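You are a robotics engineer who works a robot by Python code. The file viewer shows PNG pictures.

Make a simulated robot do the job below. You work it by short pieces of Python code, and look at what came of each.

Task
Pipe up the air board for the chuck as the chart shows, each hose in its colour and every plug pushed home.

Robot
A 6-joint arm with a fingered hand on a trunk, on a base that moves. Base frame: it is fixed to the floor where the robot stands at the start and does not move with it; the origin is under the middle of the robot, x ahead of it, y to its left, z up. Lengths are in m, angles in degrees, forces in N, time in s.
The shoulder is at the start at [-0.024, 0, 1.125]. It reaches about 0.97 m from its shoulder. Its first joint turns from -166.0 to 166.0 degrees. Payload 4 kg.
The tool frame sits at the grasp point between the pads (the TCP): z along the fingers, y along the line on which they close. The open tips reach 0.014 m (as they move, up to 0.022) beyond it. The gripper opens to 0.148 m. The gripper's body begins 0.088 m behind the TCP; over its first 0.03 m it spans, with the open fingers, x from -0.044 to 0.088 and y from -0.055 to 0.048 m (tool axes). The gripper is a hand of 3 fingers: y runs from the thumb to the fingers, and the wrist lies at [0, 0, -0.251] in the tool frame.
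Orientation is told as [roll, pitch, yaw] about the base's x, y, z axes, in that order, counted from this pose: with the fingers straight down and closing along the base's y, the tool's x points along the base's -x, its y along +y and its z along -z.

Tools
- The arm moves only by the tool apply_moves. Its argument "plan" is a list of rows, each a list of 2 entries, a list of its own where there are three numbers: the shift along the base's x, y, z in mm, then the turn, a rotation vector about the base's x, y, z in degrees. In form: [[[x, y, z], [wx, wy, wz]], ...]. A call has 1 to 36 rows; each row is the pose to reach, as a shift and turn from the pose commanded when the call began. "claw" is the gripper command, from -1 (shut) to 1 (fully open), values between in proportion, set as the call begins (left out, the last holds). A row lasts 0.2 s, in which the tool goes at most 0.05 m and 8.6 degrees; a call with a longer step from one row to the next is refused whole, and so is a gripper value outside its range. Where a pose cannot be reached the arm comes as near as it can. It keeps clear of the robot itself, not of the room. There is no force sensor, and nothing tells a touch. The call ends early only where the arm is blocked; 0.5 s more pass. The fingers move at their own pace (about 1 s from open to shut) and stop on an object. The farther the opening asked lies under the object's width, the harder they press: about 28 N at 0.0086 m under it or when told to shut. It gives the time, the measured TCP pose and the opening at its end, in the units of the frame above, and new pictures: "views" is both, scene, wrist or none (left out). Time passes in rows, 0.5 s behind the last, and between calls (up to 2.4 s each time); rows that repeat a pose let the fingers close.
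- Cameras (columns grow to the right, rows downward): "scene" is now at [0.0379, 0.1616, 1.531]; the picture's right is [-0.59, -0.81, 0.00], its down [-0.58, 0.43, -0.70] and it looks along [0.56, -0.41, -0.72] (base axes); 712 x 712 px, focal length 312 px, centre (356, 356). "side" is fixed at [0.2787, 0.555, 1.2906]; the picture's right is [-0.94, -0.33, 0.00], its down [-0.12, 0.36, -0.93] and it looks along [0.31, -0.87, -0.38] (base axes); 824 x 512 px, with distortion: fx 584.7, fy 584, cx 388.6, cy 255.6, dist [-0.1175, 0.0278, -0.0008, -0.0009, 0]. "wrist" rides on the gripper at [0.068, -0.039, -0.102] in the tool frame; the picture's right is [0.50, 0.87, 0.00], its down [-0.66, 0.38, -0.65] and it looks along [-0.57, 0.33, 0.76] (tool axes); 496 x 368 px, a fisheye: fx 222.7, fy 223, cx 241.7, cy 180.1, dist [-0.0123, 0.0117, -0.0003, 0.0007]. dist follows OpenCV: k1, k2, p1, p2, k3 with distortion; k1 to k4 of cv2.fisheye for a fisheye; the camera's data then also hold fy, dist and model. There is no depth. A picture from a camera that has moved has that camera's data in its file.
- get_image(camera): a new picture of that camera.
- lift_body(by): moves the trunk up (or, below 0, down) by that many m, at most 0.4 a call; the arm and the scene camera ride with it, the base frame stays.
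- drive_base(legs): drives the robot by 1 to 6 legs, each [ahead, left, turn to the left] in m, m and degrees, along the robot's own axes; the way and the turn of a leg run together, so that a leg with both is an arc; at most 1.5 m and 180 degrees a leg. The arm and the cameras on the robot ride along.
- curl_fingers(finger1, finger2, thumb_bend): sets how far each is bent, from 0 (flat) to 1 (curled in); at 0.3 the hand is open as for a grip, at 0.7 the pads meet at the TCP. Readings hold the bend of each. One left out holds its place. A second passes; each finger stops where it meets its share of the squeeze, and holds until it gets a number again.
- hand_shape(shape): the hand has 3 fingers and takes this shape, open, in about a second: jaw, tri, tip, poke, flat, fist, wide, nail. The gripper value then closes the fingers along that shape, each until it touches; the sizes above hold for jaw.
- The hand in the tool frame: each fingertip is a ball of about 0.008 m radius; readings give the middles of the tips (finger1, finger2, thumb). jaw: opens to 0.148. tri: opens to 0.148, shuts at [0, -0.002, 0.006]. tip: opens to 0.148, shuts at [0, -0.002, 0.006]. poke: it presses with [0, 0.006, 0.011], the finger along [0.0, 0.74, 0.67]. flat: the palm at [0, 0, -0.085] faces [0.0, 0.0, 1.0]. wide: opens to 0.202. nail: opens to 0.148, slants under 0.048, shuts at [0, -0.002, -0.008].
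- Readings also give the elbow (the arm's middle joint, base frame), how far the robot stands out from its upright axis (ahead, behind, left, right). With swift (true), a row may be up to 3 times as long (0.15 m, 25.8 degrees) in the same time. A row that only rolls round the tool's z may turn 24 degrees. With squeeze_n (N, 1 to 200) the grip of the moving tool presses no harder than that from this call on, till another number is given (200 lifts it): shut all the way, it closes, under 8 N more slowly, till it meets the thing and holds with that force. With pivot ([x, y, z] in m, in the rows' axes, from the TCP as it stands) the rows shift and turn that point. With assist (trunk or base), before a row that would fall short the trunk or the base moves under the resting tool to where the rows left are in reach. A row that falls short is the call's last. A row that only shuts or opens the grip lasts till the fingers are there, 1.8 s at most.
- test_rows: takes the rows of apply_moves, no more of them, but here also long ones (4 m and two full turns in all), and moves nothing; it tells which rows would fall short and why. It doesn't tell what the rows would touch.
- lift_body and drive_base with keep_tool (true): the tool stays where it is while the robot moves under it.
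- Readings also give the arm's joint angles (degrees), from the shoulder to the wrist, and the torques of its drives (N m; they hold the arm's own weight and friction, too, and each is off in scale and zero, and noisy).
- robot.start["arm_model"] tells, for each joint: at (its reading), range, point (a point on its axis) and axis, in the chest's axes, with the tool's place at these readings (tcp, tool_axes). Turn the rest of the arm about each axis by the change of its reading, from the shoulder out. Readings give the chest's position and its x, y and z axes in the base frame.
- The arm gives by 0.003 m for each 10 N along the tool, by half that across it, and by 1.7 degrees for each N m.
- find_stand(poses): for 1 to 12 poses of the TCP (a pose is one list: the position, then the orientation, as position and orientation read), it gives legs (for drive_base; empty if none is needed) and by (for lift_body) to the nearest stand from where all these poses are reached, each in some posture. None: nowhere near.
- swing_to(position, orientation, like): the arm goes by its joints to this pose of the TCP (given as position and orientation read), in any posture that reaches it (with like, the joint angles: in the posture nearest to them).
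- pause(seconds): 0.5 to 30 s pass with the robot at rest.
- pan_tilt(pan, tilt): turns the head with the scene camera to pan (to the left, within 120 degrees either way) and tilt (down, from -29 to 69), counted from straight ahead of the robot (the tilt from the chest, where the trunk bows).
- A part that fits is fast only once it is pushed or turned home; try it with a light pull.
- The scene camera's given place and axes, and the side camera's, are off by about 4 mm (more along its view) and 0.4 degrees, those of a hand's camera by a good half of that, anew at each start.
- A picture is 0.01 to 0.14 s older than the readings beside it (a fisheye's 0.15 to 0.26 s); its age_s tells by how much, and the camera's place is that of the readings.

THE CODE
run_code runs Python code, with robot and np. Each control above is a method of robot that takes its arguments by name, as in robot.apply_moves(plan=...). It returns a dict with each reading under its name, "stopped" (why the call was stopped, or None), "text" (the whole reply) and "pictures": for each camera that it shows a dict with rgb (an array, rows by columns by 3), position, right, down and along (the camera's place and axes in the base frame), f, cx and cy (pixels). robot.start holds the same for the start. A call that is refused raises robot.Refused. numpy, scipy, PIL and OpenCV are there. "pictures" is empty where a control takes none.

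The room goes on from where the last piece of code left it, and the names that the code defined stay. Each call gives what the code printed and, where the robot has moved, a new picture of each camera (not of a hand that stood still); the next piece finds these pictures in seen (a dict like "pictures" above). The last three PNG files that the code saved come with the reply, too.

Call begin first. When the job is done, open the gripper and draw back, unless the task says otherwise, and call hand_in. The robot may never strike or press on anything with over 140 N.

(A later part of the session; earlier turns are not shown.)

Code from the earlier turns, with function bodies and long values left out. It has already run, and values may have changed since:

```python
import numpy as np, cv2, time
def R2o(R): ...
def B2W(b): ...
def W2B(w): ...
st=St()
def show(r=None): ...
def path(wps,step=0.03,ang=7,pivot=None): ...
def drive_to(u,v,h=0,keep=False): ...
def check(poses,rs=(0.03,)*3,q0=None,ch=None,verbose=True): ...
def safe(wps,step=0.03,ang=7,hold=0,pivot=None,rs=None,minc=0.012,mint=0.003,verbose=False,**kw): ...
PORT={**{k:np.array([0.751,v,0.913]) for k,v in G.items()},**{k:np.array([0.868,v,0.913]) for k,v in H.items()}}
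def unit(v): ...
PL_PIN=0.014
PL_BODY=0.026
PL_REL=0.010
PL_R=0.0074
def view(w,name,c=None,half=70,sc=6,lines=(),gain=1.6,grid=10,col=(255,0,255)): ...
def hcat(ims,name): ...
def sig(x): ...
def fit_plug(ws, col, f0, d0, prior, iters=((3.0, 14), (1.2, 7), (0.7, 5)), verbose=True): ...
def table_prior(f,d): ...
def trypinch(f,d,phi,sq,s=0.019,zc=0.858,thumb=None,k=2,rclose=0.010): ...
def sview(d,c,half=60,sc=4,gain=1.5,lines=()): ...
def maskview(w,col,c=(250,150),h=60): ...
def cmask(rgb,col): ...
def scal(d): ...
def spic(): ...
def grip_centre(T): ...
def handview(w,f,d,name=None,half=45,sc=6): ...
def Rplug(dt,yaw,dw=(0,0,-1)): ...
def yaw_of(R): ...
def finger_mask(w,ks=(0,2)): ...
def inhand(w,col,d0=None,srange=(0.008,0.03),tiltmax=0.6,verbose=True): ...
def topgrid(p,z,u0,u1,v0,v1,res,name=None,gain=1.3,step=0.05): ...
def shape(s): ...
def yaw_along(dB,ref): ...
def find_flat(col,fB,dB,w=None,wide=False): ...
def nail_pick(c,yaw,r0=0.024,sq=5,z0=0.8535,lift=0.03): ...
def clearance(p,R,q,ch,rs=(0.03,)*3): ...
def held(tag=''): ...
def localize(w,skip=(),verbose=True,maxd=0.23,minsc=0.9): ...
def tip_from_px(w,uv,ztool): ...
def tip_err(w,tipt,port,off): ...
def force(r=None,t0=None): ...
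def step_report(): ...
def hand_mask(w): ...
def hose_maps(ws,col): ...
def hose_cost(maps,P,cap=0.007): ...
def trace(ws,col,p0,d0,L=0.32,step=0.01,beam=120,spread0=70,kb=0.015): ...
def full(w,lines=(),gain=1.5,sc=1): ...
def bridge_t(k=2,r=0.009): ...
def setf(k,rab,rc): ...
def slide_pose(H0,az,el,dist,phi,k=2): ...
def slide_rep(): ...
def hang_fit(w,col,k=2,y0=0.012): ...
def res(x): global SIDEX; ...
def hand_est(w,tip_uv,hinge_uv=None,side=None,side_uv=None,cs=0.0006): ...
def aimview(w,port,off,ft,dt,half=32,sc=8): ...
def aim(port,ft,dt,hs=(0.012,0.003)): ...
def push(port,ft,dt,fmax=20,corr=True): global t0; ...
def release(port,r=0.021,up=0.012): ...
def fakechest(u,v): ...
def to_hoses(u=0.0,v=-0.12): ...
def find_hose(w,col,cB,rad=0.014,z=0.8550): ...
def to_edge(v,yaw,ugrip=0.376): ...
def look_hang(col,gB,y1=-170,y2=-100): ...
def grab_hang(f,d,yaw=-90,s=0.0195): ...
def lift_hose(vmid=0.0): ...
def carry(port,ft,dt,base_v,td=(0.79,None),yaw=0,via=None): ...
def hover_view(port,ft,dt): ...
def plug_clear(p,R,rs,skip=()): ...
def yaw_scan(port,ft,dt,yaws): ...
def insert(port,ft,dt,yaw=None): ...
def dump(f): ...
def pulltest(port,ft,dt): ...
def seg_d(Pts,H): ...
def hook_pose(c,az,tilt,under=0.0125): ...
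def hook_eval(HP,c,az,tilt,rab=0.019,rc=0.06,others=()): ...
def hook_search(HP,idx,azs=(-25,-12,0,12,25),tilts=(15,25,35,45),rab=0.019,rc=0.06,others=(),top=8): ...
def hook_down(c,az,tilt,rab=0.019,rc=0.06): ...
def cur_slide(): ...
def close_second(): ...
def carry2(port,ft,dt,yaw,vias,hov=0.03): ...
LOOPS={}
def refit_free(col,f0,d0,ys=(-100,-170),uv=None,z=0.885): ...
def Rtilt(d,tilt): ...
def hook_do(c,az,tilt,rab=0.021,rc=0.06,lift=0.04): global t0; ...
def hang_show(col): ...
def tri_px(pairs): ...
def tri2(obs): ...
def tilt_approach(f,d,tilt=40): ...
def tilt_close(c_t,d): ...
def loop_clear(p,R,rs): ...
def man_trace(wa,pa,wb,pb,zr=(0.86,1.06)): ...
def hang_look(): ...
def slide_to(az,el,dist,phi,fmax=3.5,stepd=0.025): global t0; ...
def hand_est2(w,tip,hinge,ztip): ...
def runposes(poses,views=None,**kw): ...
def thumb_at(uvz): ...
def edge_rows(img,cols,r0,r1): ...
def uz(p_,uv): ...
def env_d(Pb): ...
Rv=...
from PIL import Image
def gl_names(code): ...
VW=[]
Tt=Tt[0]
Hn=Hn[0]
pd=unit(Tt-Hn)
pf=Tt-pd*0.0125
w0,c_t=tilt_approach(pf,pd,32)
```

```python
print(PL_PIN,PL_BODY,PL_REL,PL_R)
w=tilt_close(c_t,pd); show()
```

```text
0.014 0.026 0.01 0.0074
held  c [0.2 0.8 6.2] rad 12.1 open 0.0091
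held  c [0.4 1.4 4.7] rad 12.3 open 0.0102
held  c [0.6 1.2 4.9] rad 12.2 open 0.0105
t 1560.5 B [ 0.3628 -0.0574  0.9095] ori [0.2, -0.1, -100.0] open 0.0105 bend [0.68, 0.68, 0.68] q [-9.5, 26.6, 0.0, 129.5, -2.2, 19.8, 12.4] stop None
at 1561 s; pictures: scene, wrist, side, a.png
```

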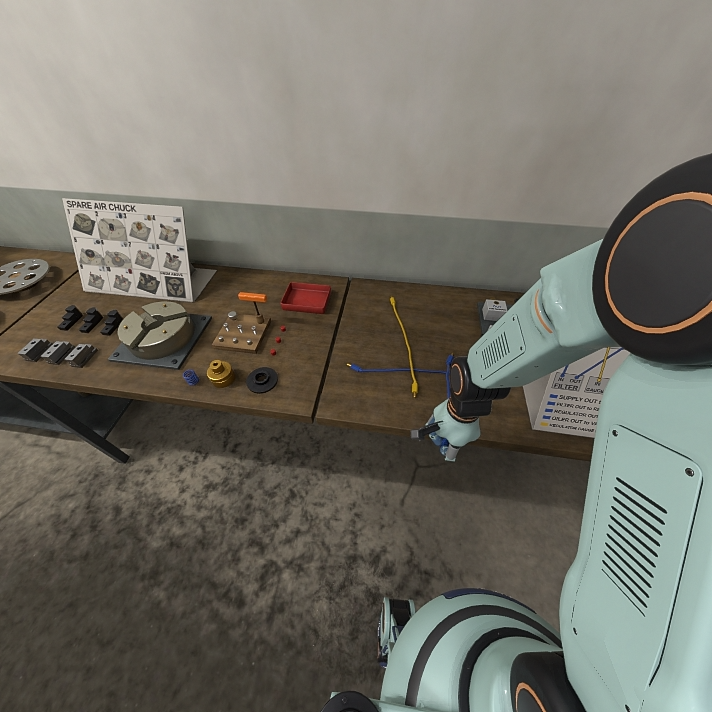

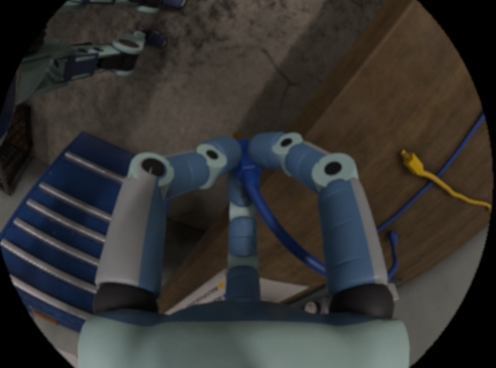

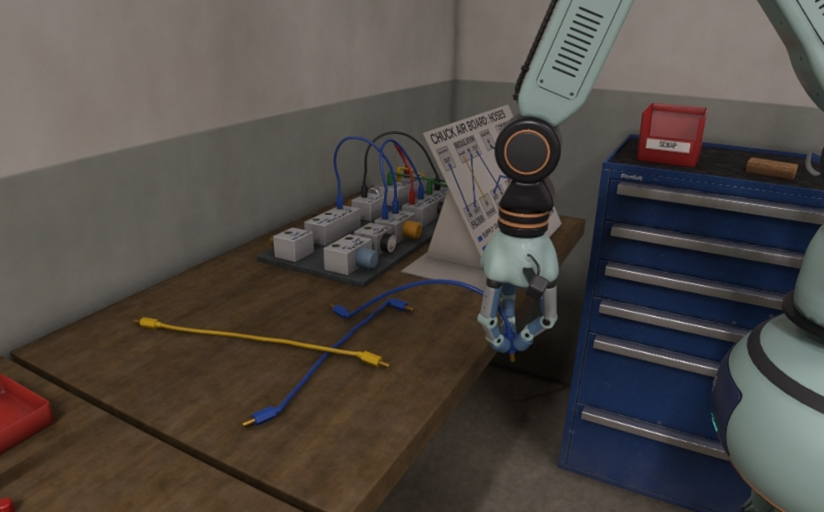

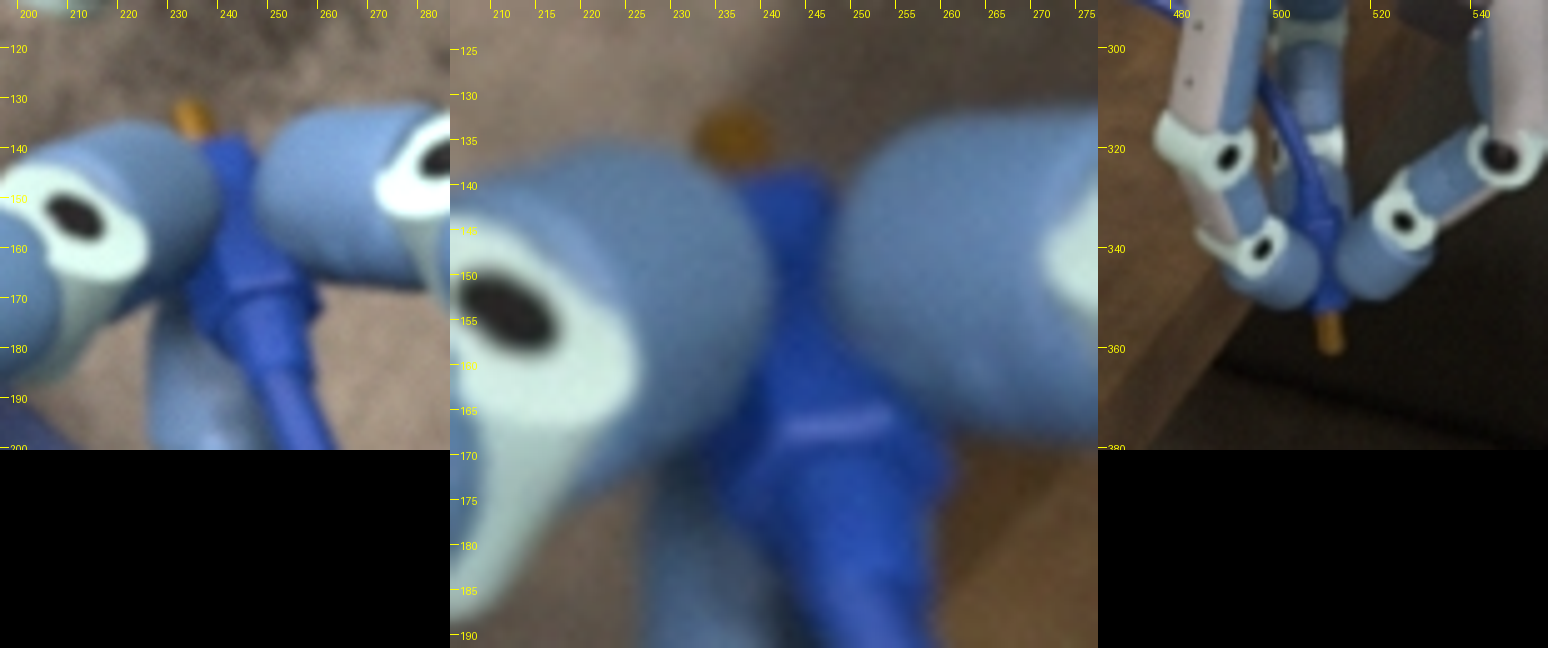

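```python
sd=spic()
X_,e_=tri2([(w,(236.7,134.7)),(sd,(512.0,360.3))]); print(e_, (w['tR'].T@(X_-w['tp']))*1000)
dump(hand_est); dump(hand_est2)
hcat([view(w,None,c=(245,165),half=42,sc=9,gain=2.2,grid=5),sview(sd,st.p,half=30,sc=10,gain=2.0)],'a.png')
```

```text
[[0.0, 0.0], [0.1, 0.0]] [-0.7933 -3.7975 34.8172]

 <make_cell w> <make_cell tip_uv> <make_cell hinge_uv> <make_cell side> <make_cell side_uv> <make_cell cs> <make_cell c> <make_cell tc> <make_cell un> 
 toolcam + NULL w ()1 =>tc grip_centre + NULL w 'tips' <binary_subscr> ()1 <unpack_sequenc> =>c =>rad 
 w 'tips' <binary_subscr> =>T ((0, 1), (1, 2), (0, 2)) <get_iter> i j <swap> <build_list> <swap> <get_iter> <for_iter to L2> <unpack_sequenc> =>i, j np linalg norm + NULL|self T, i None 2 <build_slice> <build_tuple> <binary_subscr> T, j None 2 <build_slice> <build_tuple> <binary_subscr> <binary_op -> ()1 <list_append> <jump_backward to L1> <end_for> =>dd =>i =>j 
 min + NULL dd ()1 0.016 <compare_op bool(<)> <pop_jump_if_fa to L3> 
 ((0, 1), (1, 2), (0, 2)) int + NULL np argmin + NULL|self dd ()1 ()1 <binary_subscr> <unpack_sequenc> =>i, j 3 i <binary_op -> j <binary_op -> =>k, T i <binary_subscr> T, j <binary_subscr> <binary_op +> 2 <binary_op /> =>m unit + NULL T, k <binary_subscr> m <binary_op -> <build_list> (1, 1, 0) <list_extend> <binary_op *> ()1 =>e, T k <binary_subscr> e 0.0118 <binary_op *> <binary_op -> None 2 <binary_slice> c None 2 =>_SLICE 
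 <code object un at 0x7f08f7e0bb30, file "<string>", line 7> <make_function> =>un 
 c cs hinge_uv side side_uv tc tip_uv un w <build_tuple> <code object res at 0x5583a5574070, file "<string>", line 8> <make_function> <set_function_a closure> =>res 
 least_squares + NULL res np r_ c <build_list> (0, 0, 0.02) <list_extend> <binary_op +> 0 0 <build_tuple> <binary_subscr> 0.001 <build_list> 3 <binary_op *> 0.03 <build_list> 2 <binary_op *> <binary_op +> ('x_scale',) ()3 =>s un s x ()1 <unpack_sequenc> =>f =>d 
 print + NULL 'tip' f d 0.014 <binary_op *> <binary_op +> 1000 <binary_op *> round + NULL|self 1 ()1 'd' d round + NULL|self 3 ()1 'tilt %.1f' np degrees + NULL|self np arccos + NULL|self d 2 <binary_subscr> ()1 ()1 <binary_op %> 's %.1f' f c <binary_op -> d <binary_op @> 1000 <binary_op *> <binary_op %> 'res' np abs + NULL|self s fun ()1 max + NULL|self ()0 round + NULL|self 1 ()1 ()8 
 f d <build_tuple> <return_value> 
 <swap> 
 <swap> =>j =>i <reraise>

 toolcam + NULL w ()1 =>tc onz + NULL tc, tip 0 <binary_subscr> tip 1 <binary_subscr> ztip ()4 =>T 
 np arange + NULL|self ztip 0.052 <binary_op -> ztip 0.035 <binary_op -> 0.0001 ()3 =>zs np array + NULL|self zs <get_iter> z <swap> <build_list> <swap> <get_iter> <for_iter to L2> =>z onz + NULL tc, hinge 0 <binary_subscr> hinge 1 <binary_subscr> z ()4 <list_append> <jump_backward to L1> <end_for> <swap> =>z ()1 =>Hs 
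 Hs np abs + NULL|self np linalg norm + NULL|self Hs, T <binary_op -> 1 ('axis',) ()2 0.0495 <binary_op -> ()1 argmin + NULL|self ()0 <binary_subscr> =>Hn unit + NULL T, Hn <binary_op -> ()1 =>d 
 print + NULL 'tip' T 1000 <binary_op *> round + NULL|self 1 ()1 'd' d round + NULL|self 3 ()1 ()4 T, d 0.014 <binary_op *> <binary_op -> d <build_tuple> <return_value> 
 <swap> 
 <swap> =>z <reraise>
at 1561 s; pictures: a.png
```

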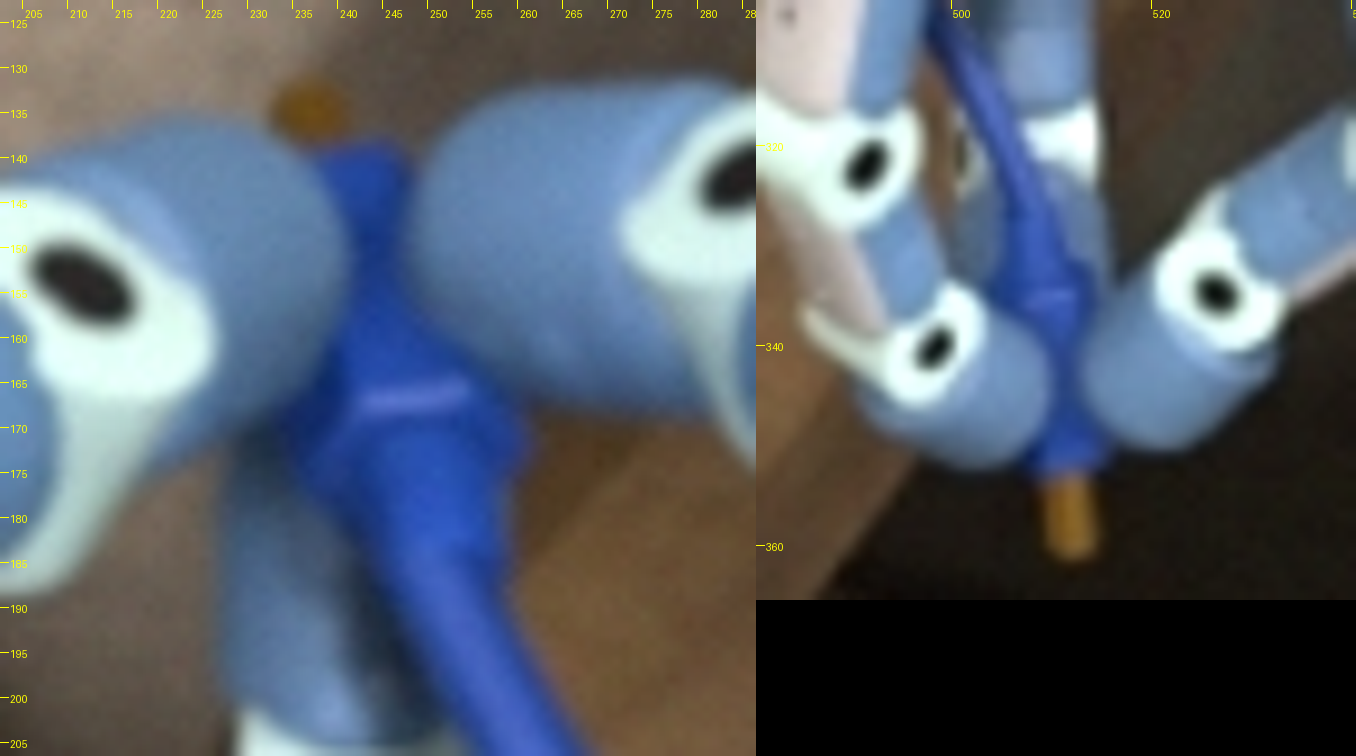

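```python
ft,dt=hand_est2(w,(236.7,134.7),(251.5,184.0),0.035)
safe([(B2W([0.40,-0.05,1.05]),Rv(-90)),(B2W([0.43,-0.05,1.17]),Rv(-90))],step=0.02)
held()
safe([(B2W([0.47,-0.05,1.24]),Rv(-40))],step=0.02,ang=5,hold=3)
held(); show()
```

```text
tip [-0.9 -3.8 35. ] d [-0.041 -0.178  0.983]
held  c [-0.4  2.2  4.8] rad 11.2 open 0.0104
held  c [0.2 1.5 4.9] rad 11.0 open 0.0099
t 1566.9 B [ 0.4704 -0.0507  1.2398] ori [-0.1, 0.0, -50.2] open 0.0099 bend [0.68, 0.68, 0.68] q [-8.4, 11.8, 0.0, 85.0, -0.7, 79.3, -40.5] stop None
at 1567 s; pictures: scene, wrist, side
```

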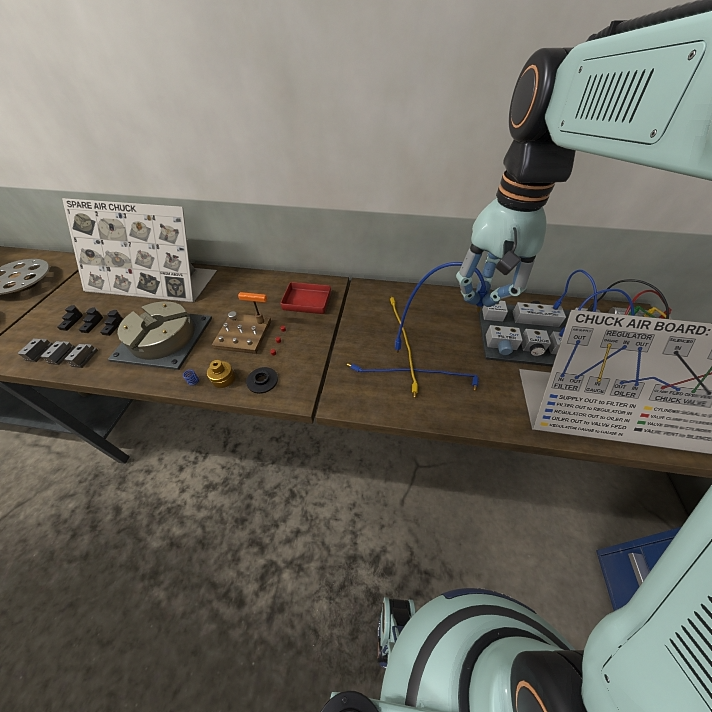

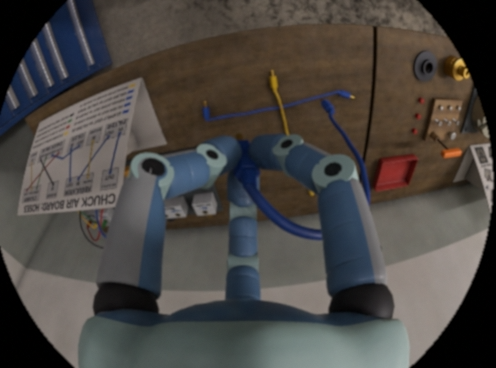

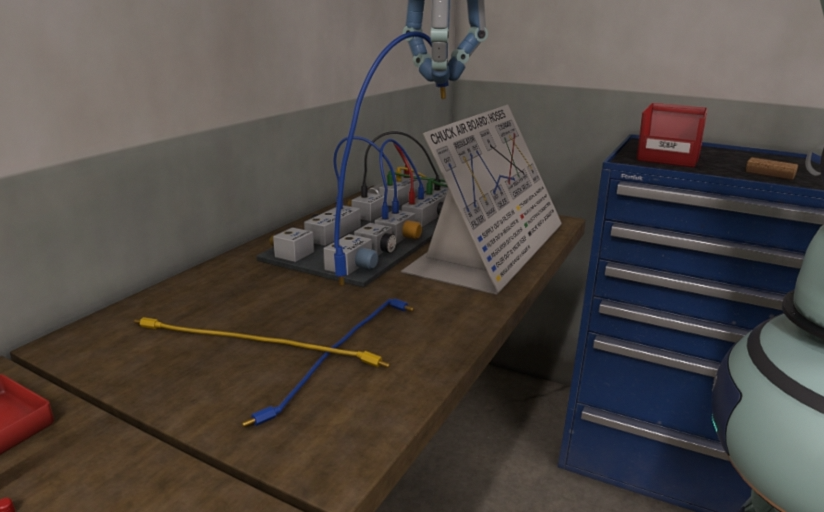

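```python
safe([(B2W([0.47,-0.05,1.24]),Rv(-10))],step=0.02,ang=4)
drive_to(0.272,-0.15,0)
safe([(B2W([0.79,-0.08,1.23]),Rv(-10))],step=0.02)
drive_to(0.272,-0.32,0); show(); held()
yaw_scan('reg_in',ft,dt,[-80,-70,-60,-50,-40,-30])
print(LOOPS.keys())
```

```text
base (array([ 0.2605, -0.1418]), 1.4000000000000004) None chest [ 0.225  -0.1475  1.1706] [0.528, 0.26, 0.334, 0.26]
base (array([ 0.27 , -0.326]), 1.6999999999999993) None chest [ 0.2362 -0.324   1.1702] [0.587, 0.26, 0.334, 0.26]
t 1578.2 B [ 0.8001 -0.2576  1.2304] ori [0.0, 0.0, -20.0] open 0.0095 bend [0.69, 0.69, 0.68] q [-5.9, 20.9, 0.0, 73.4, -0.4, 81.7, -72.6] stop None
held  c [ 0.1 -0.   5.2] rad 11.6 open 0.0095
plug clearance by yaw -80:8/8 -70:13/14 -60:18/19 -50:17/17 -40:11/12 -30:5/5
dict_keys(['green', 'yellow1', 'red', 'black', 'blue1'])
at 1578 s; pictures: scene, wrist, side
```

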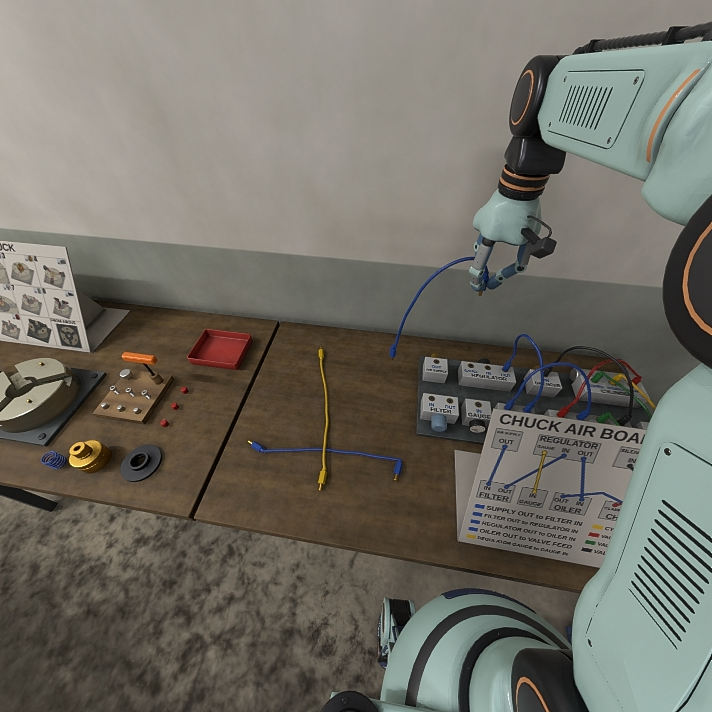

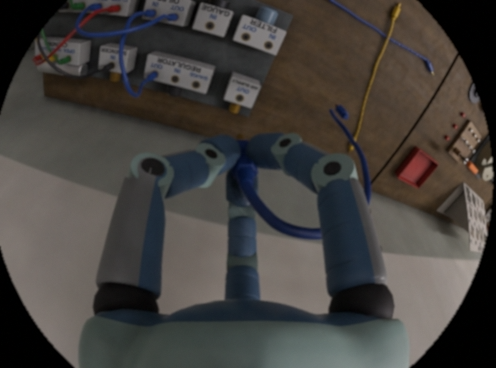

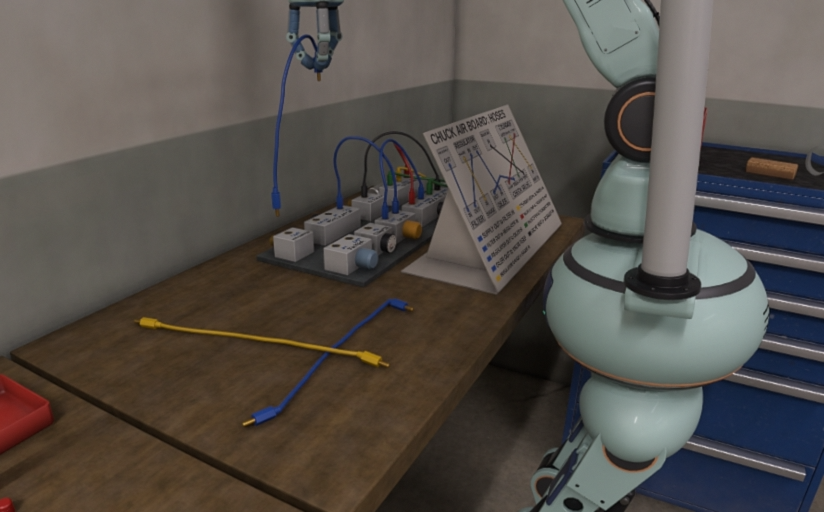

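```python
dump(hover_view); dump(insert); dump(aim); dump(push); dump(pulltest); dump(release)
safe([(B2W([0.80,-0.255,1.11]),Rv(-10))],step=0.015,hold=2)
Rp=Rplug(dt,-55)
hp_=B2W(PORT['reg_in']+[0,0,0.014+0.035])-Rp@ft
print(W2B(hp_))
safe([(B2W([0.82,-0.30,1.04]),Rv(-25)),(hp_+B2W([0,0.015,0.01]),Rp),(hp_,Rp)],step=0.012,ang=4,hold=2)
held(); show()
```

```text
W + NULL ()0 =>w localize + NULL w 0.78 ('minsc',) ()2 =>off toolcam + NULL w ()1 =>tc 
 view + NULL tc 'a.png' (240, 150) 40 10 2.2 5 circ + NULL ft, dt 0.0135 <binary_op *> <binary_op +> 0.003 dt ()3 circ + NULL ft, dt 0.0355 <binary_op *> <binary_op -> 0.004 dt ()3 <build_list> ('c', 'half', 'sc', 'gain', 'grid', 'lines') ()8 w <return_value>

 yaw <pop_jump_if_no to L1> 
 Rplug + NULL dt, yaw ()2 =>R safe + NULL B2W + NULL PORT port <binary_subscr> <build_list> (0, 0, 0.03) <list_extend> <binary_op +> ()1 R, ft dt 0.014 <binary_op *> <binary_op +> <binary_op @> <binary_op -> R <build_tuple> <build_list> 0.01 5 2 ('step', 'ang', 'hold') ()4 held + NULL ()0 
 aim + NULL port, ft dt ()3 =>e Image open + NULL|self 'a.png' ()1 copy + NULL|self ()0 =>im 
 np hypot e None 2 <binary_slice> ()0 0.0016 <compare_op bool(>)> <pop_jump_if_fa to L4> 
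 goto + NULL st cp B2W + NULL e 0 <binary_subscr> 0.8 <binary_op *> e 1 <binary_subscr> 0.8 <binary_op *> 0 <build_list> ()1 <binary_op -> 2 ('hold',) ()2 W + NULL ()0 =>w localize + NULL w, port <build_list> 0.78 ('skip', 'minsc') ()3 =>o np any + NULL|self o ()1 <to_bool> <pop_jump_if_fa to L2> o <jump_forward to L3> st off st =>off tip_err + NULL w, ft dt 0.014 <binary_op *> <binary_op +> port st off ()4 st =>e print + NULL 'err' st e 1000 <binary_op *> ()2 
 push + NULL port, ft dt ()3 =>ok 
 ok <to_bool> <pop_jump_if_fa to L5> pulltest + NULL port, ft dt ()3 <to_bool> <pop_jump_if_fa to L5> 
 DONE add + NULL|self port ()1 hcat + NULL im resize + NULL|self im width 2 <binary_op *> 3 <binary_op //> im height 2 <binary_op *> 3 <binary_op //> <build_tuple> ()1 release + NULL port ()1 <build_list> 'a.png' ()2 <return_const True> 
 <return_const False>

 ft, dt 0.014 <binary_op *> <binary_op +> =>tipt W + NULL ()0 =>w localize + NULL w 0.78 ('minsc',) ()2 =>off aimview + NULL w, port off, ft dt ()5 <build_list> =>ims 
 tip_err + NULL w, tipt port, off ()4 =>e print + NULL 'err' e 1000 <binary_op *> round + NULL|self 1 ()1 ()2 
 hs <get_iter> <for_iter to L6> =>h 
 goto + NULL st cp B2W + NULL e 0 0 h <build_list> <binary_op -> ()1 <binary_op -> 0.006 2 ('step', 'hold') ()3 W + NULL ()0 =>w 
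 localize + NULL w, h 0.011 <compare_op bool(<)> <pop_jump_if_fa to L2> port <build_list> <jump_forward to L3> <build_list> 0.78 ('skip', 'minsc') ()3 =>o 
 np any + NULL|self o ()1 <to_bool> <pop_jump_if_fa to L4> o <jump_forward to L5> off =>off 
 tip_err + NULL w, tipt port, off ()4 =>e print + NULL 'err' e 1000 <binary_op *> round + NULL|self 1 ()1 ()2 ims append + NULL|self aimview + NULL w, port off, ft dt ()5 ()1 <jump_backward to L1> 
 <end_for> 
 off st =>off e st =>e hcat + NULL ims 'a.png' ()2 e <return_value>

 <make_cell P> <make_cell log> <make_cell tipt> 
 ft, dt 0.014 <binary_op *> <binary_op +> =>tipt PORT port <binary_subscr> st off <binary_op +> =>P st e =>e 
 goto + NULL st cp B2W + NULL e 0 <binary_subscr> 0.7 <binary_op *> corr <binary_op *> e 1 <binary_subscr> 0.7 <binary_op *> corr <binary_op *> max + NULL e 2 <binary_subscr> 0.002 <binary_op -> 0 ()2 <build_list> ()1 <binary_op -> 1 ('hold',) ()2 np array + NULL|self st r 'joint torques' <binary_subscr> ()1 =>t0 <build_list> =>log 
 P log tipt <build_tuple> <code object rep at 0x7f08f7df97d0, file "<string>", line 18> <make_function> <set_function_a closure> =>rep 
 False =>ok 
 range + NULL 24 ()1 <get_iter> <for_iter to L7> =>i 
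 goto + NULL st cp <build_list> (0, 0, 0.002) <list_extend> <binary_op -> ()1 rep ()0 <unpack_sequenc> =>dep, F 
 F 2 <binary_subscr> 8 <compare_op bool(>)> <pop_jump_if_fa to L2> dep 0.004 <compare_op bool(<)> <pop_jump_if_tr to L3> np hypot + NULL|self F 0 <binary_subscr> F 1 <binary_subscr> ()2 9 <compare_op bool(>)> <pop_jump_if_fa to L4> print + NULL 'MISS' log ()2 goto + NULL st cp <build_list> (0, 0, 0.01) <list_extend> <binary_op +> 0.004 ('step',) ()2 <return_const False> 
 F 2 <binary_subscr> fmax <compare_op bool(>)> <pop_jump_if_fa to L5> True =>ok <jump_forward to L8> 
 dep 0.019 <compare_op bool(>)> <pop_jump_if_tr to L6> <jump_backward to L1> <jump_forward to L8> 
 <end_for> 
 print + NULL 'push depth:F' ' ' join + NULL|self log ()1 ()2 held + NULL ()0 dep st =>dep 
 ok <copy> <to_bool> <pop_jump_if_fa to L9> dep 0.0115 <compare_op >> <return_value>

 <make_cell P> <make_cell log> <make_cell tipt> 
 ft, dt 0.014 <binary_op *> <binary_op +> =>tipt PORT port <binary_subscr> st off <binary_op +> =>P <build_list> =>log 
 P log tipt <build_tuple> <code object rep at 0x7f08f7e50f30, file "code83", line 3> <make_function> <set_function_a closure> =>rep 
 goto + NULL st cp 0 0 st p st cp <binary_op -> 2 <binary_subscr> 0.0005 <binary_op -> <build_list> <binary_op +> 0.004 ('step',) ()2 rep ()0 <unpack_sequenc> =>d0, F 
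 range + NULL 9 ()1 <get_iter> <for_iter to L3> =>i 
 goto + NULL st cp <build_list> (0, 0, 0.0013) <list_extend> <binary_op +> ()1 rep ()0 <unpack_sequenc> =>dep, F 
 F 2 <binary_subscr> -6.5 <compare_op bool(<)> <pop_jump_if_tr to L2> dep, d0 0.004 <binary_op -> <compare_op bool(<)> <pop_jump_if_tr to L2> <jump_backward to L1> <jump_forward to L4> 
 <end_for> 
 F 2 <binary_subscr> -6.5 <compare_op <> =>ok 
 goto + NULL st cp 0 0 0.0013 i 1 <binary_op +> <binary_op *> 0.0035 <binary_op +> <build_list> <binary_op -> 0.004 ('step',) ()2 rep ()0 
 goto + NULL st cp 0 0 st p st cp <binary_op -> 2 <binary_subscr> 0.0005 <binary_op -> <build_list> <binary_op +> 0.004 ('step',) ()2 rep ()0 
 print + NULL 'pull depth:F' ' ' join + NULL|self log ()1 ok <to_bool> <pop_jump_if_fa to L5> 'HOLDS' ()3 ok <return_value> 'NOT SURE' ()3 ok <return_value>

 goto + NULL r2claw + NULL r ()1 2 ('claw', 'hold') ()2 goto + NULL st cp 0 0 up <build_list> <binary_op +> 0.006 1 ('step', 'hold') ()3 W + NULL ()0 =>w localize + NULL w, port <build_list> 0.75 False ('skip', 'minsc', 'verbose') ()4 =>off 
 plug_lines + NULL B2W + NULL PORT port <binary_subscr> off <binary_op +> ()1 np array + NULL|self <build_list> (0, 0, -1.0) <list_extend> ()1 w 'tR' <binary_subscr> <build_list> (0.866, -0.5, 0) <list_extend> <binary_op @> ()3 circ + NULL B2W + NULL PORT port <binary_subscr> off <binary_op +> <build_list> (0, 0, 0.0355) <list_extend> <binary_op +> ()1 0.004 ()2 <build_list> <binary_op +> =>L 
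 view + NULL w None proj + NULL w B2W + NULL PORT port <binary_subscr> <build_list> (0, 0, 0.018) <list_extend> <binary_op +> ()1 ()2 36 7 2.2 L ('c', 'half', 'sc', 'gain', 'lines') ()7 <return_value>
[ 0.8711 -0.3724  0.9764]
held  c [-0.4 -0.4  5. ] rad 11.3 open 0.0105
t 1588.0 B [ 0.8709 -0.373   0.9764] ori [10.2, 2.2, -64.7] open 0.0105 bend [0.69, 0.69, 0.68] q [9.6, 40.0, 0.0, 85.0, 12.9, 45.8, -51.9] stop None
at 1588 s; pictures: scene, wrist, side
```

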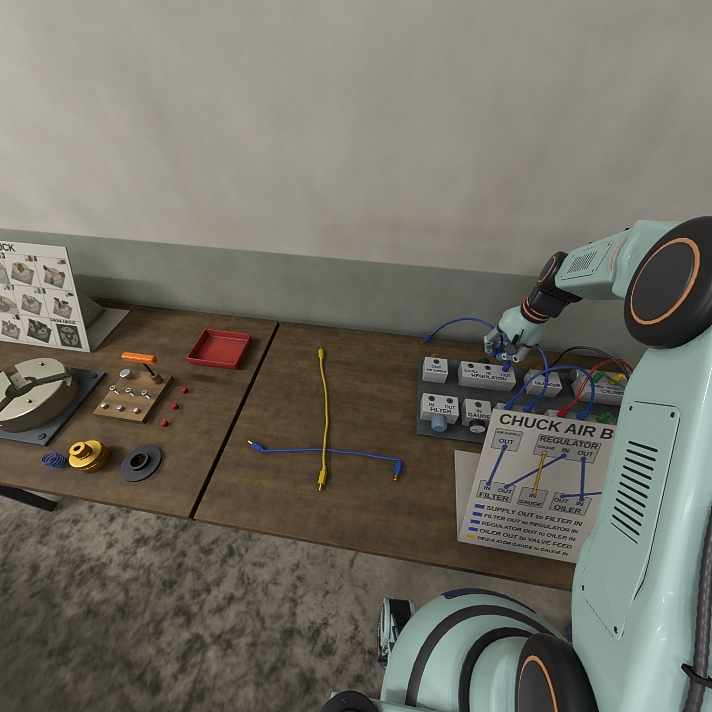

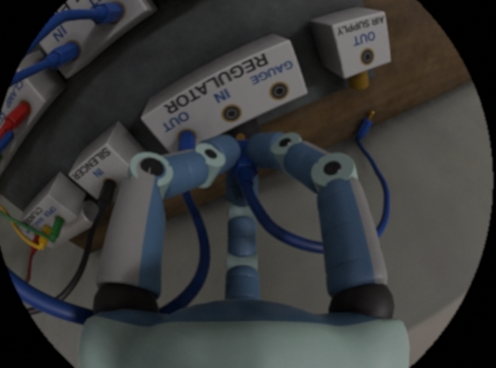

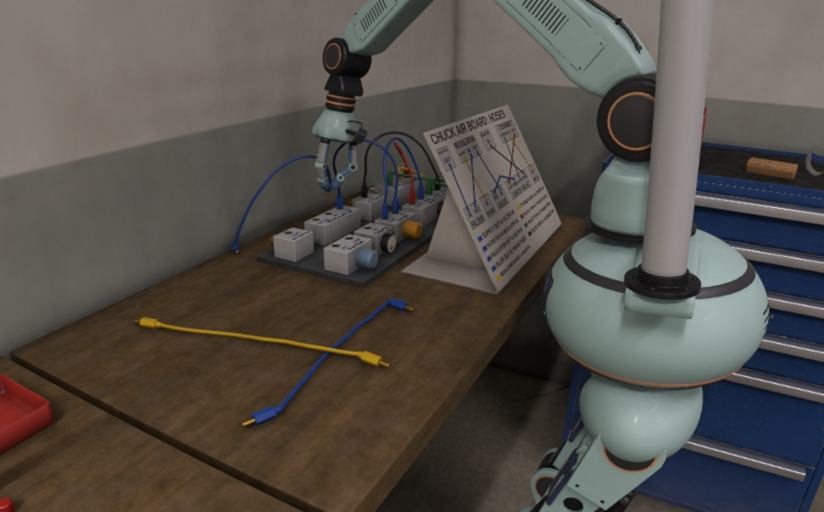

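```python
w=hover_view('reg_in',ft,dt)
sd=spic()
hcat([Image.open('a.png').copy(),sview(sd,st.p,half=22,sc=14,gain=2.0)],'a.png')
```

```text
loc ['supply', 'reg_g', 'reg_in'] [[-0.1, 0.0], [0.1, -0.2], [0.2, -0.5]] -> [ 0.09 -0.32]
at 1589 s; pictures: scene, wrist, side, a.png
```

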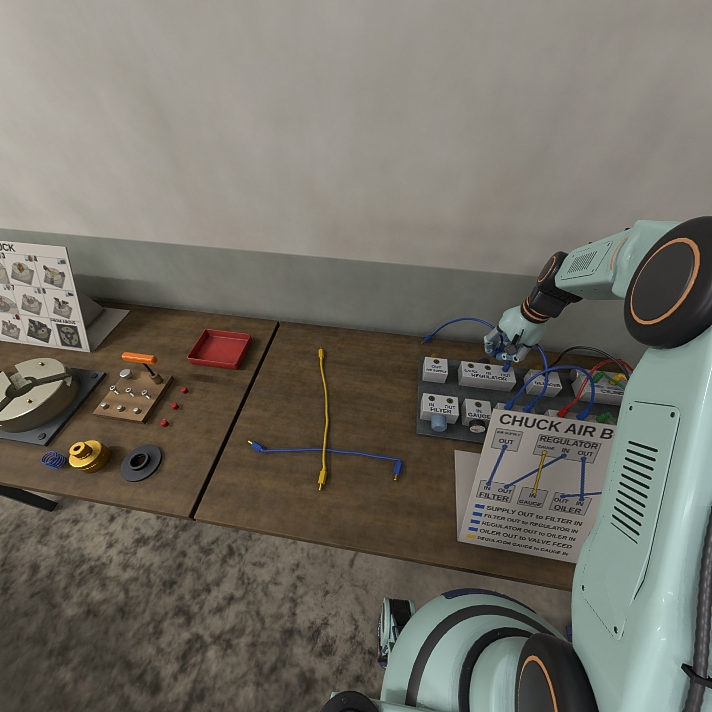

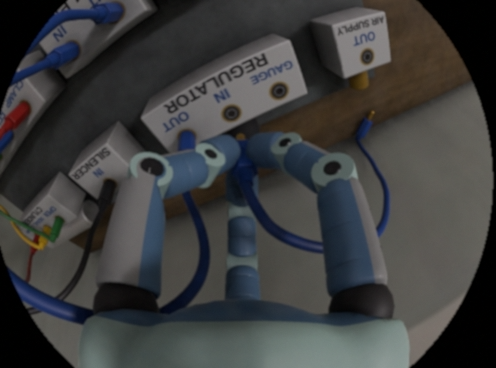

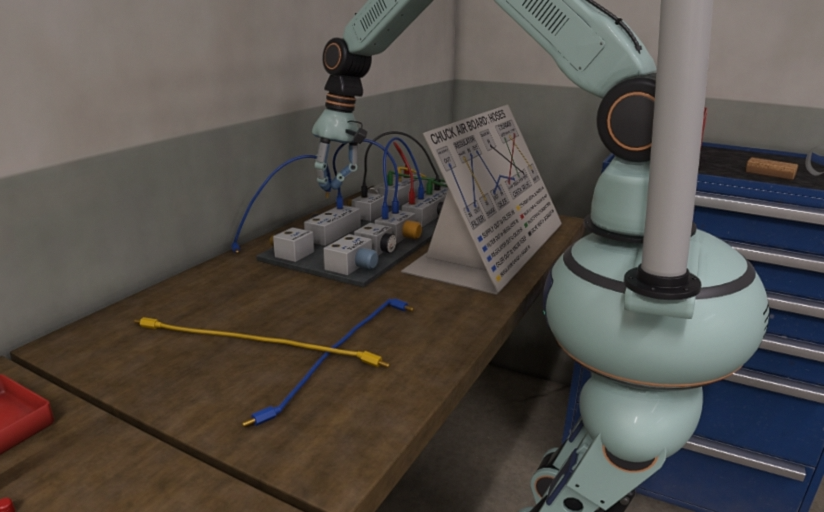

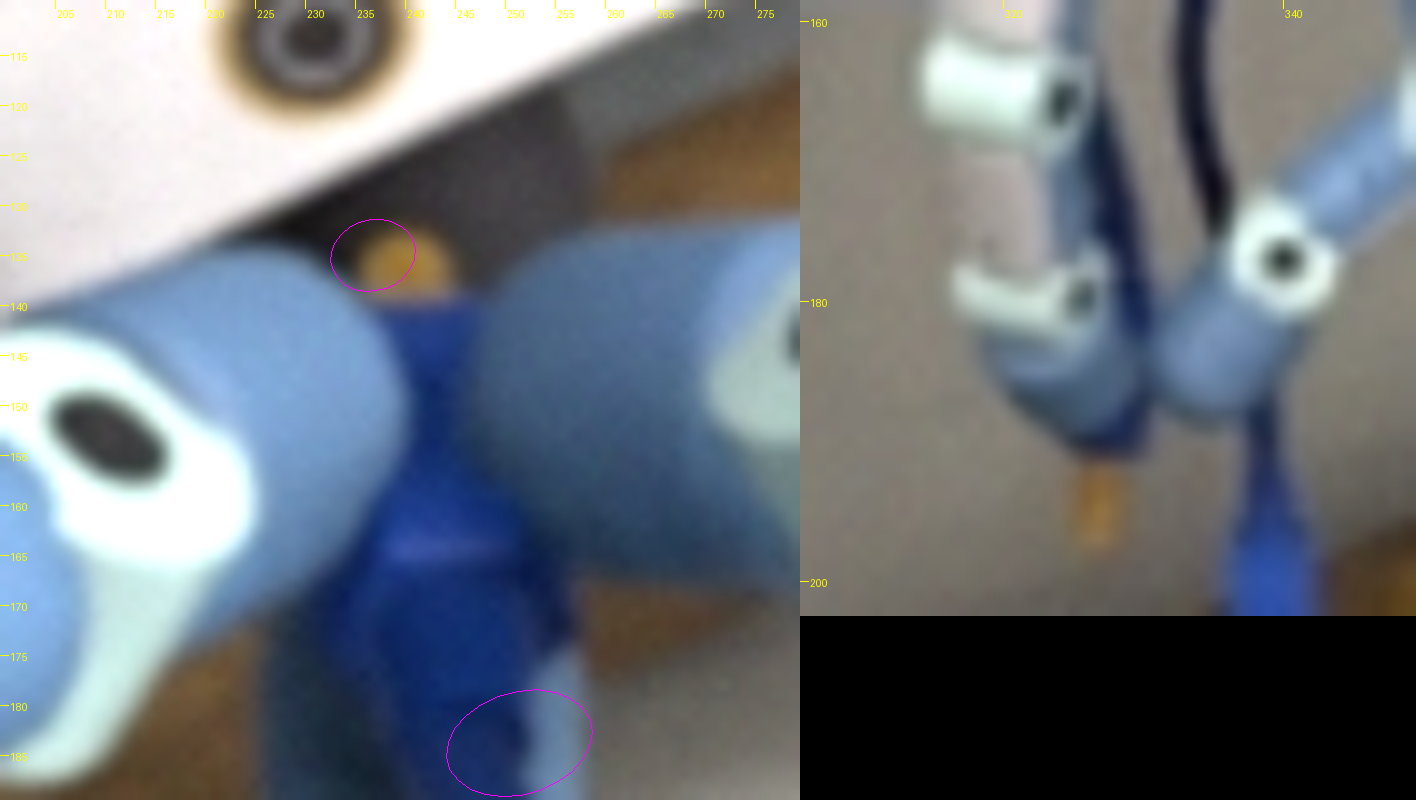

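```python
X_,e_=tri2([(w,(240.0,136.2)),(sd,(326.8,197.3))]); print(e_, (w['tR'].T@(X_-w['tp']))*1000)
ft,dt=hand_est2(w,(240.0,136.3),(245.3,182.0),0.0355)
_f,_d=hand_est(w,(240.0,136.3),(245.3,182.0))
yaw_scan('reg_in',ft,dt,[-70,-60,-55,-50,-40])
Rp=Rplug(dt,-55)
safe([(B2W(PORT['reg_in']+[0,0,0.022])-Rp@(ft+0.014*dt),Rp)],step=0.008,ang=3,hold=2)
w=hover_view('reg_in',ft,dt)
sd=spic()
hcat([Image.open('a.png').copy(),sview(sd,st.p,half=26,sc=14,gain=2.0)],'a.png'); held()
```

```text
[[0.1, 0.1], [0.1, 0.0]] [-0.6387 -1.1463 34.6267]
tip [-1.1 -1.  35.5] d [-0.04  -0.047  0.998]
tip [-1.  -1.2 35.7] d [-0.033 -0.05   0.998] tilt 3.4 s 16.7 res 1.2
plug clearance by yaw -70:16/17 -60:21/22 -55:19/20 -50:17/17 -40:12/12
loc ['supply', 'reg_g', 'reg_in'] [[-0.6, 0.1], [-0.5, 0.0], [-0.5, -0.2]] -> [-0.52 -0.05]
held  c [-0.4  0.8  4.7] rad 10.9 open 0.0108
at 1591 s; pictures: scene, wrist, side, a.png
```

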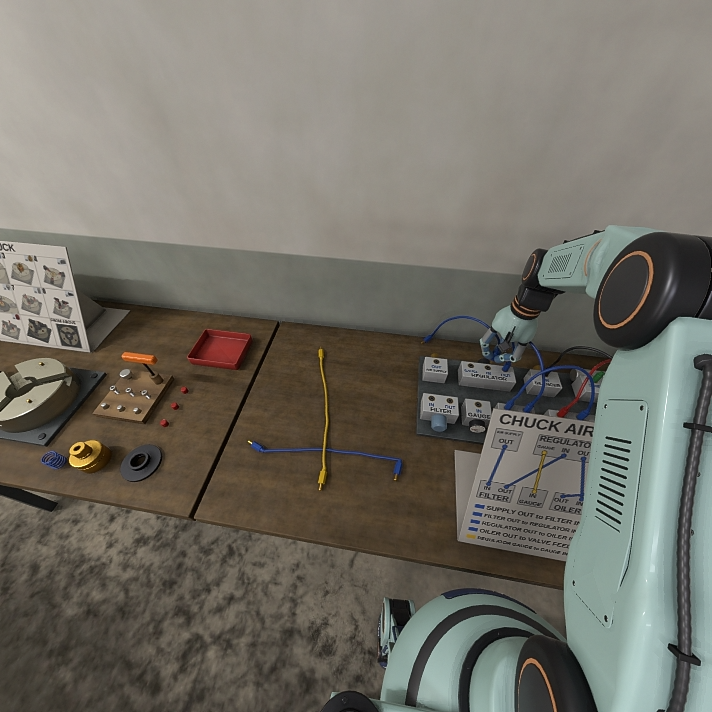

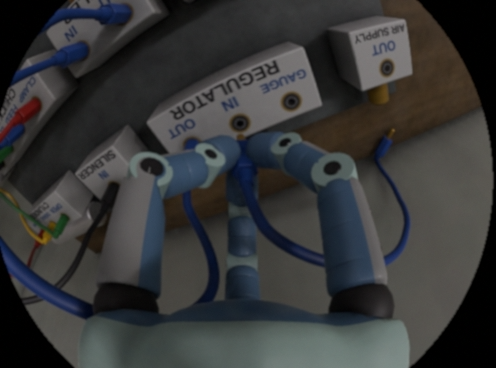

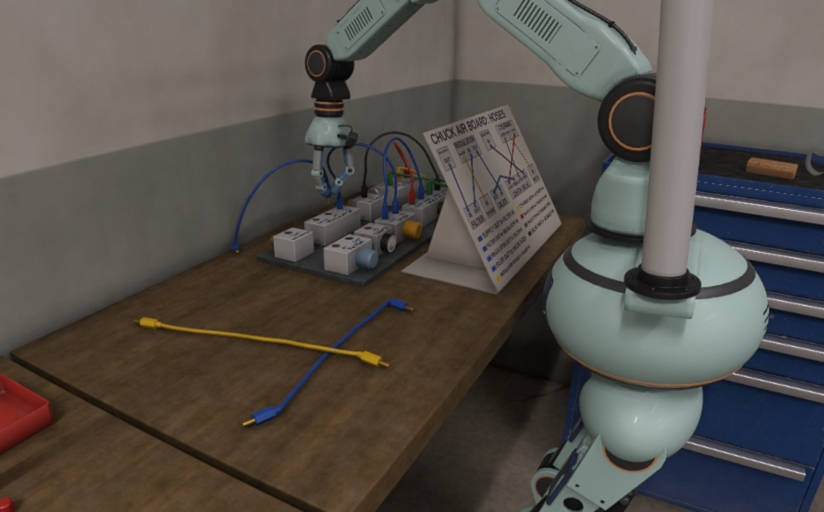

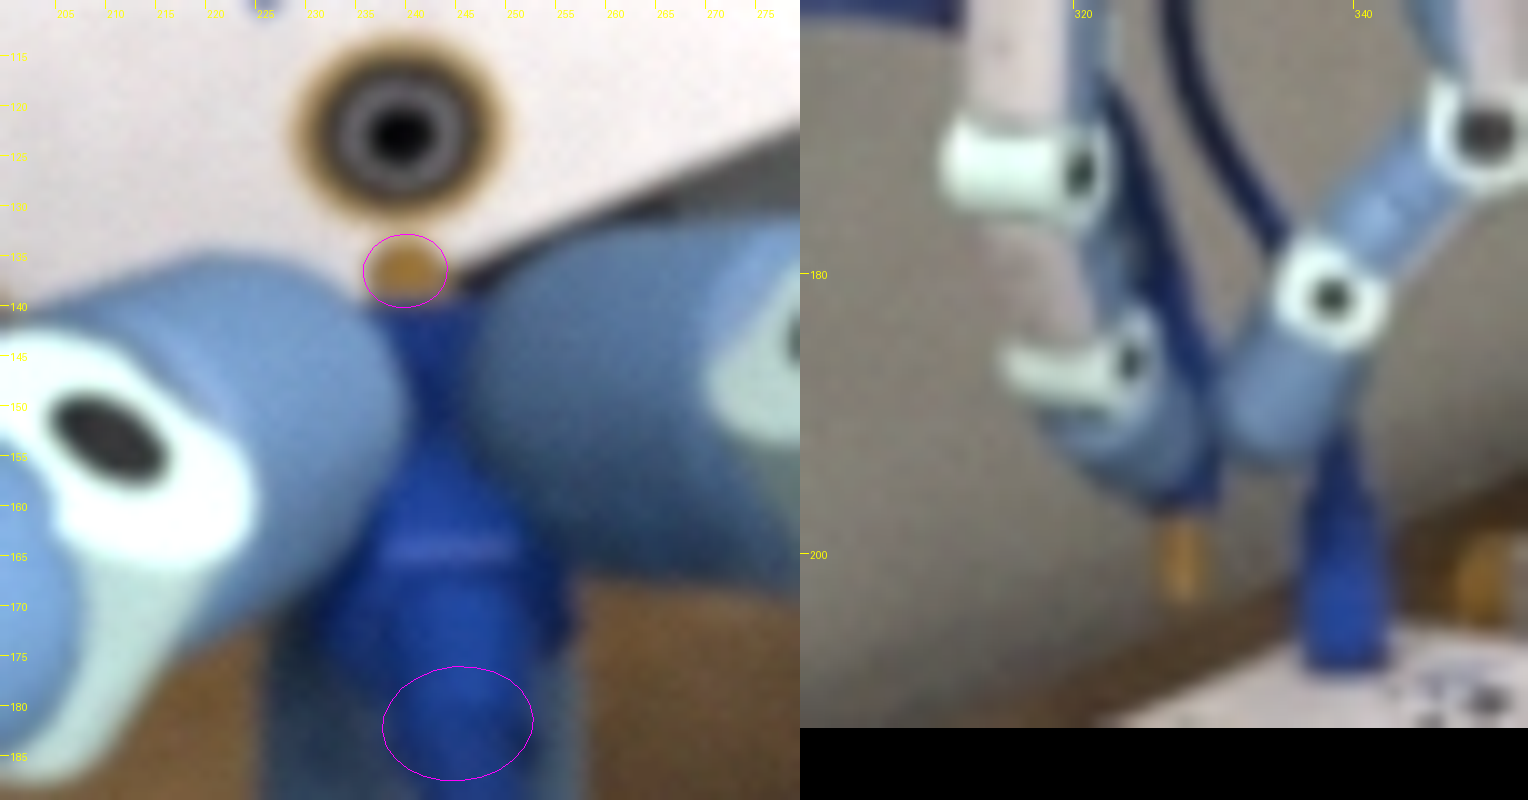

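```python
ok=insert('reg_in',ft,dt); print(ok); show()
```

```text
loc ['supply', 'reg_g', 'reg_in'] [[-0.6, 0.1], [-0.5, 0.0], [-0.5, -0.2]] -> [-0.5  -0.06]
err [ 0.4 -0.9 20.9]
loc ['supply', 'reg_g', 'reg_in'] [[-0.3, 0.9], [-0.1, -0.1], [-0.0, -0.7]] -> [-0.1  -0.17]
err [ 0.1  0.6 12.7]
loc ['supply', 'reg_g'] [[-0.7, 0.7], [-0.6, 0.2]] -> [-0.59  0.3 ]
err [ 0.6 -0.4  2.6]
push depth:F -0.3:-0(0,-0) 3.2:0(0,-0) 4.5:1(-0,-1) 5.7:3(-0,-1) 6.1:4(-0,-1) 8.3:4(-0,-2) 8.9:4(-0,-2) 11.2:7(-1,-2) 11.6:10(-0,-3) 12.2:11(-1,-3) 13.3:13(-1,-2) 15.8:10(-1,-1) 16.2:15(-2,-1) 16.7:17(-3,-3) 17.0:22(-3,-3)
held  c [-0.4  1.   4. ] rad 10.9 open 0.0115
pull depth:F 16.2:3 16.3:0 16.2:-3 16.0:-3 15.3:-8 16.5:9 16.1:0 HOLDS
True
t 1609.3 B [ 0.8725 -0.3698  0.9359] ori [2.7, 2.1, -65.0] open 0.0267 bend [0.63, 0.63, 0.62] q [7.2, 46.9, 0.0, 78.6, 5.0, 50.0, -43.9] stop None
at 1609 s; pictures: scene, wrist, side, a.png
```

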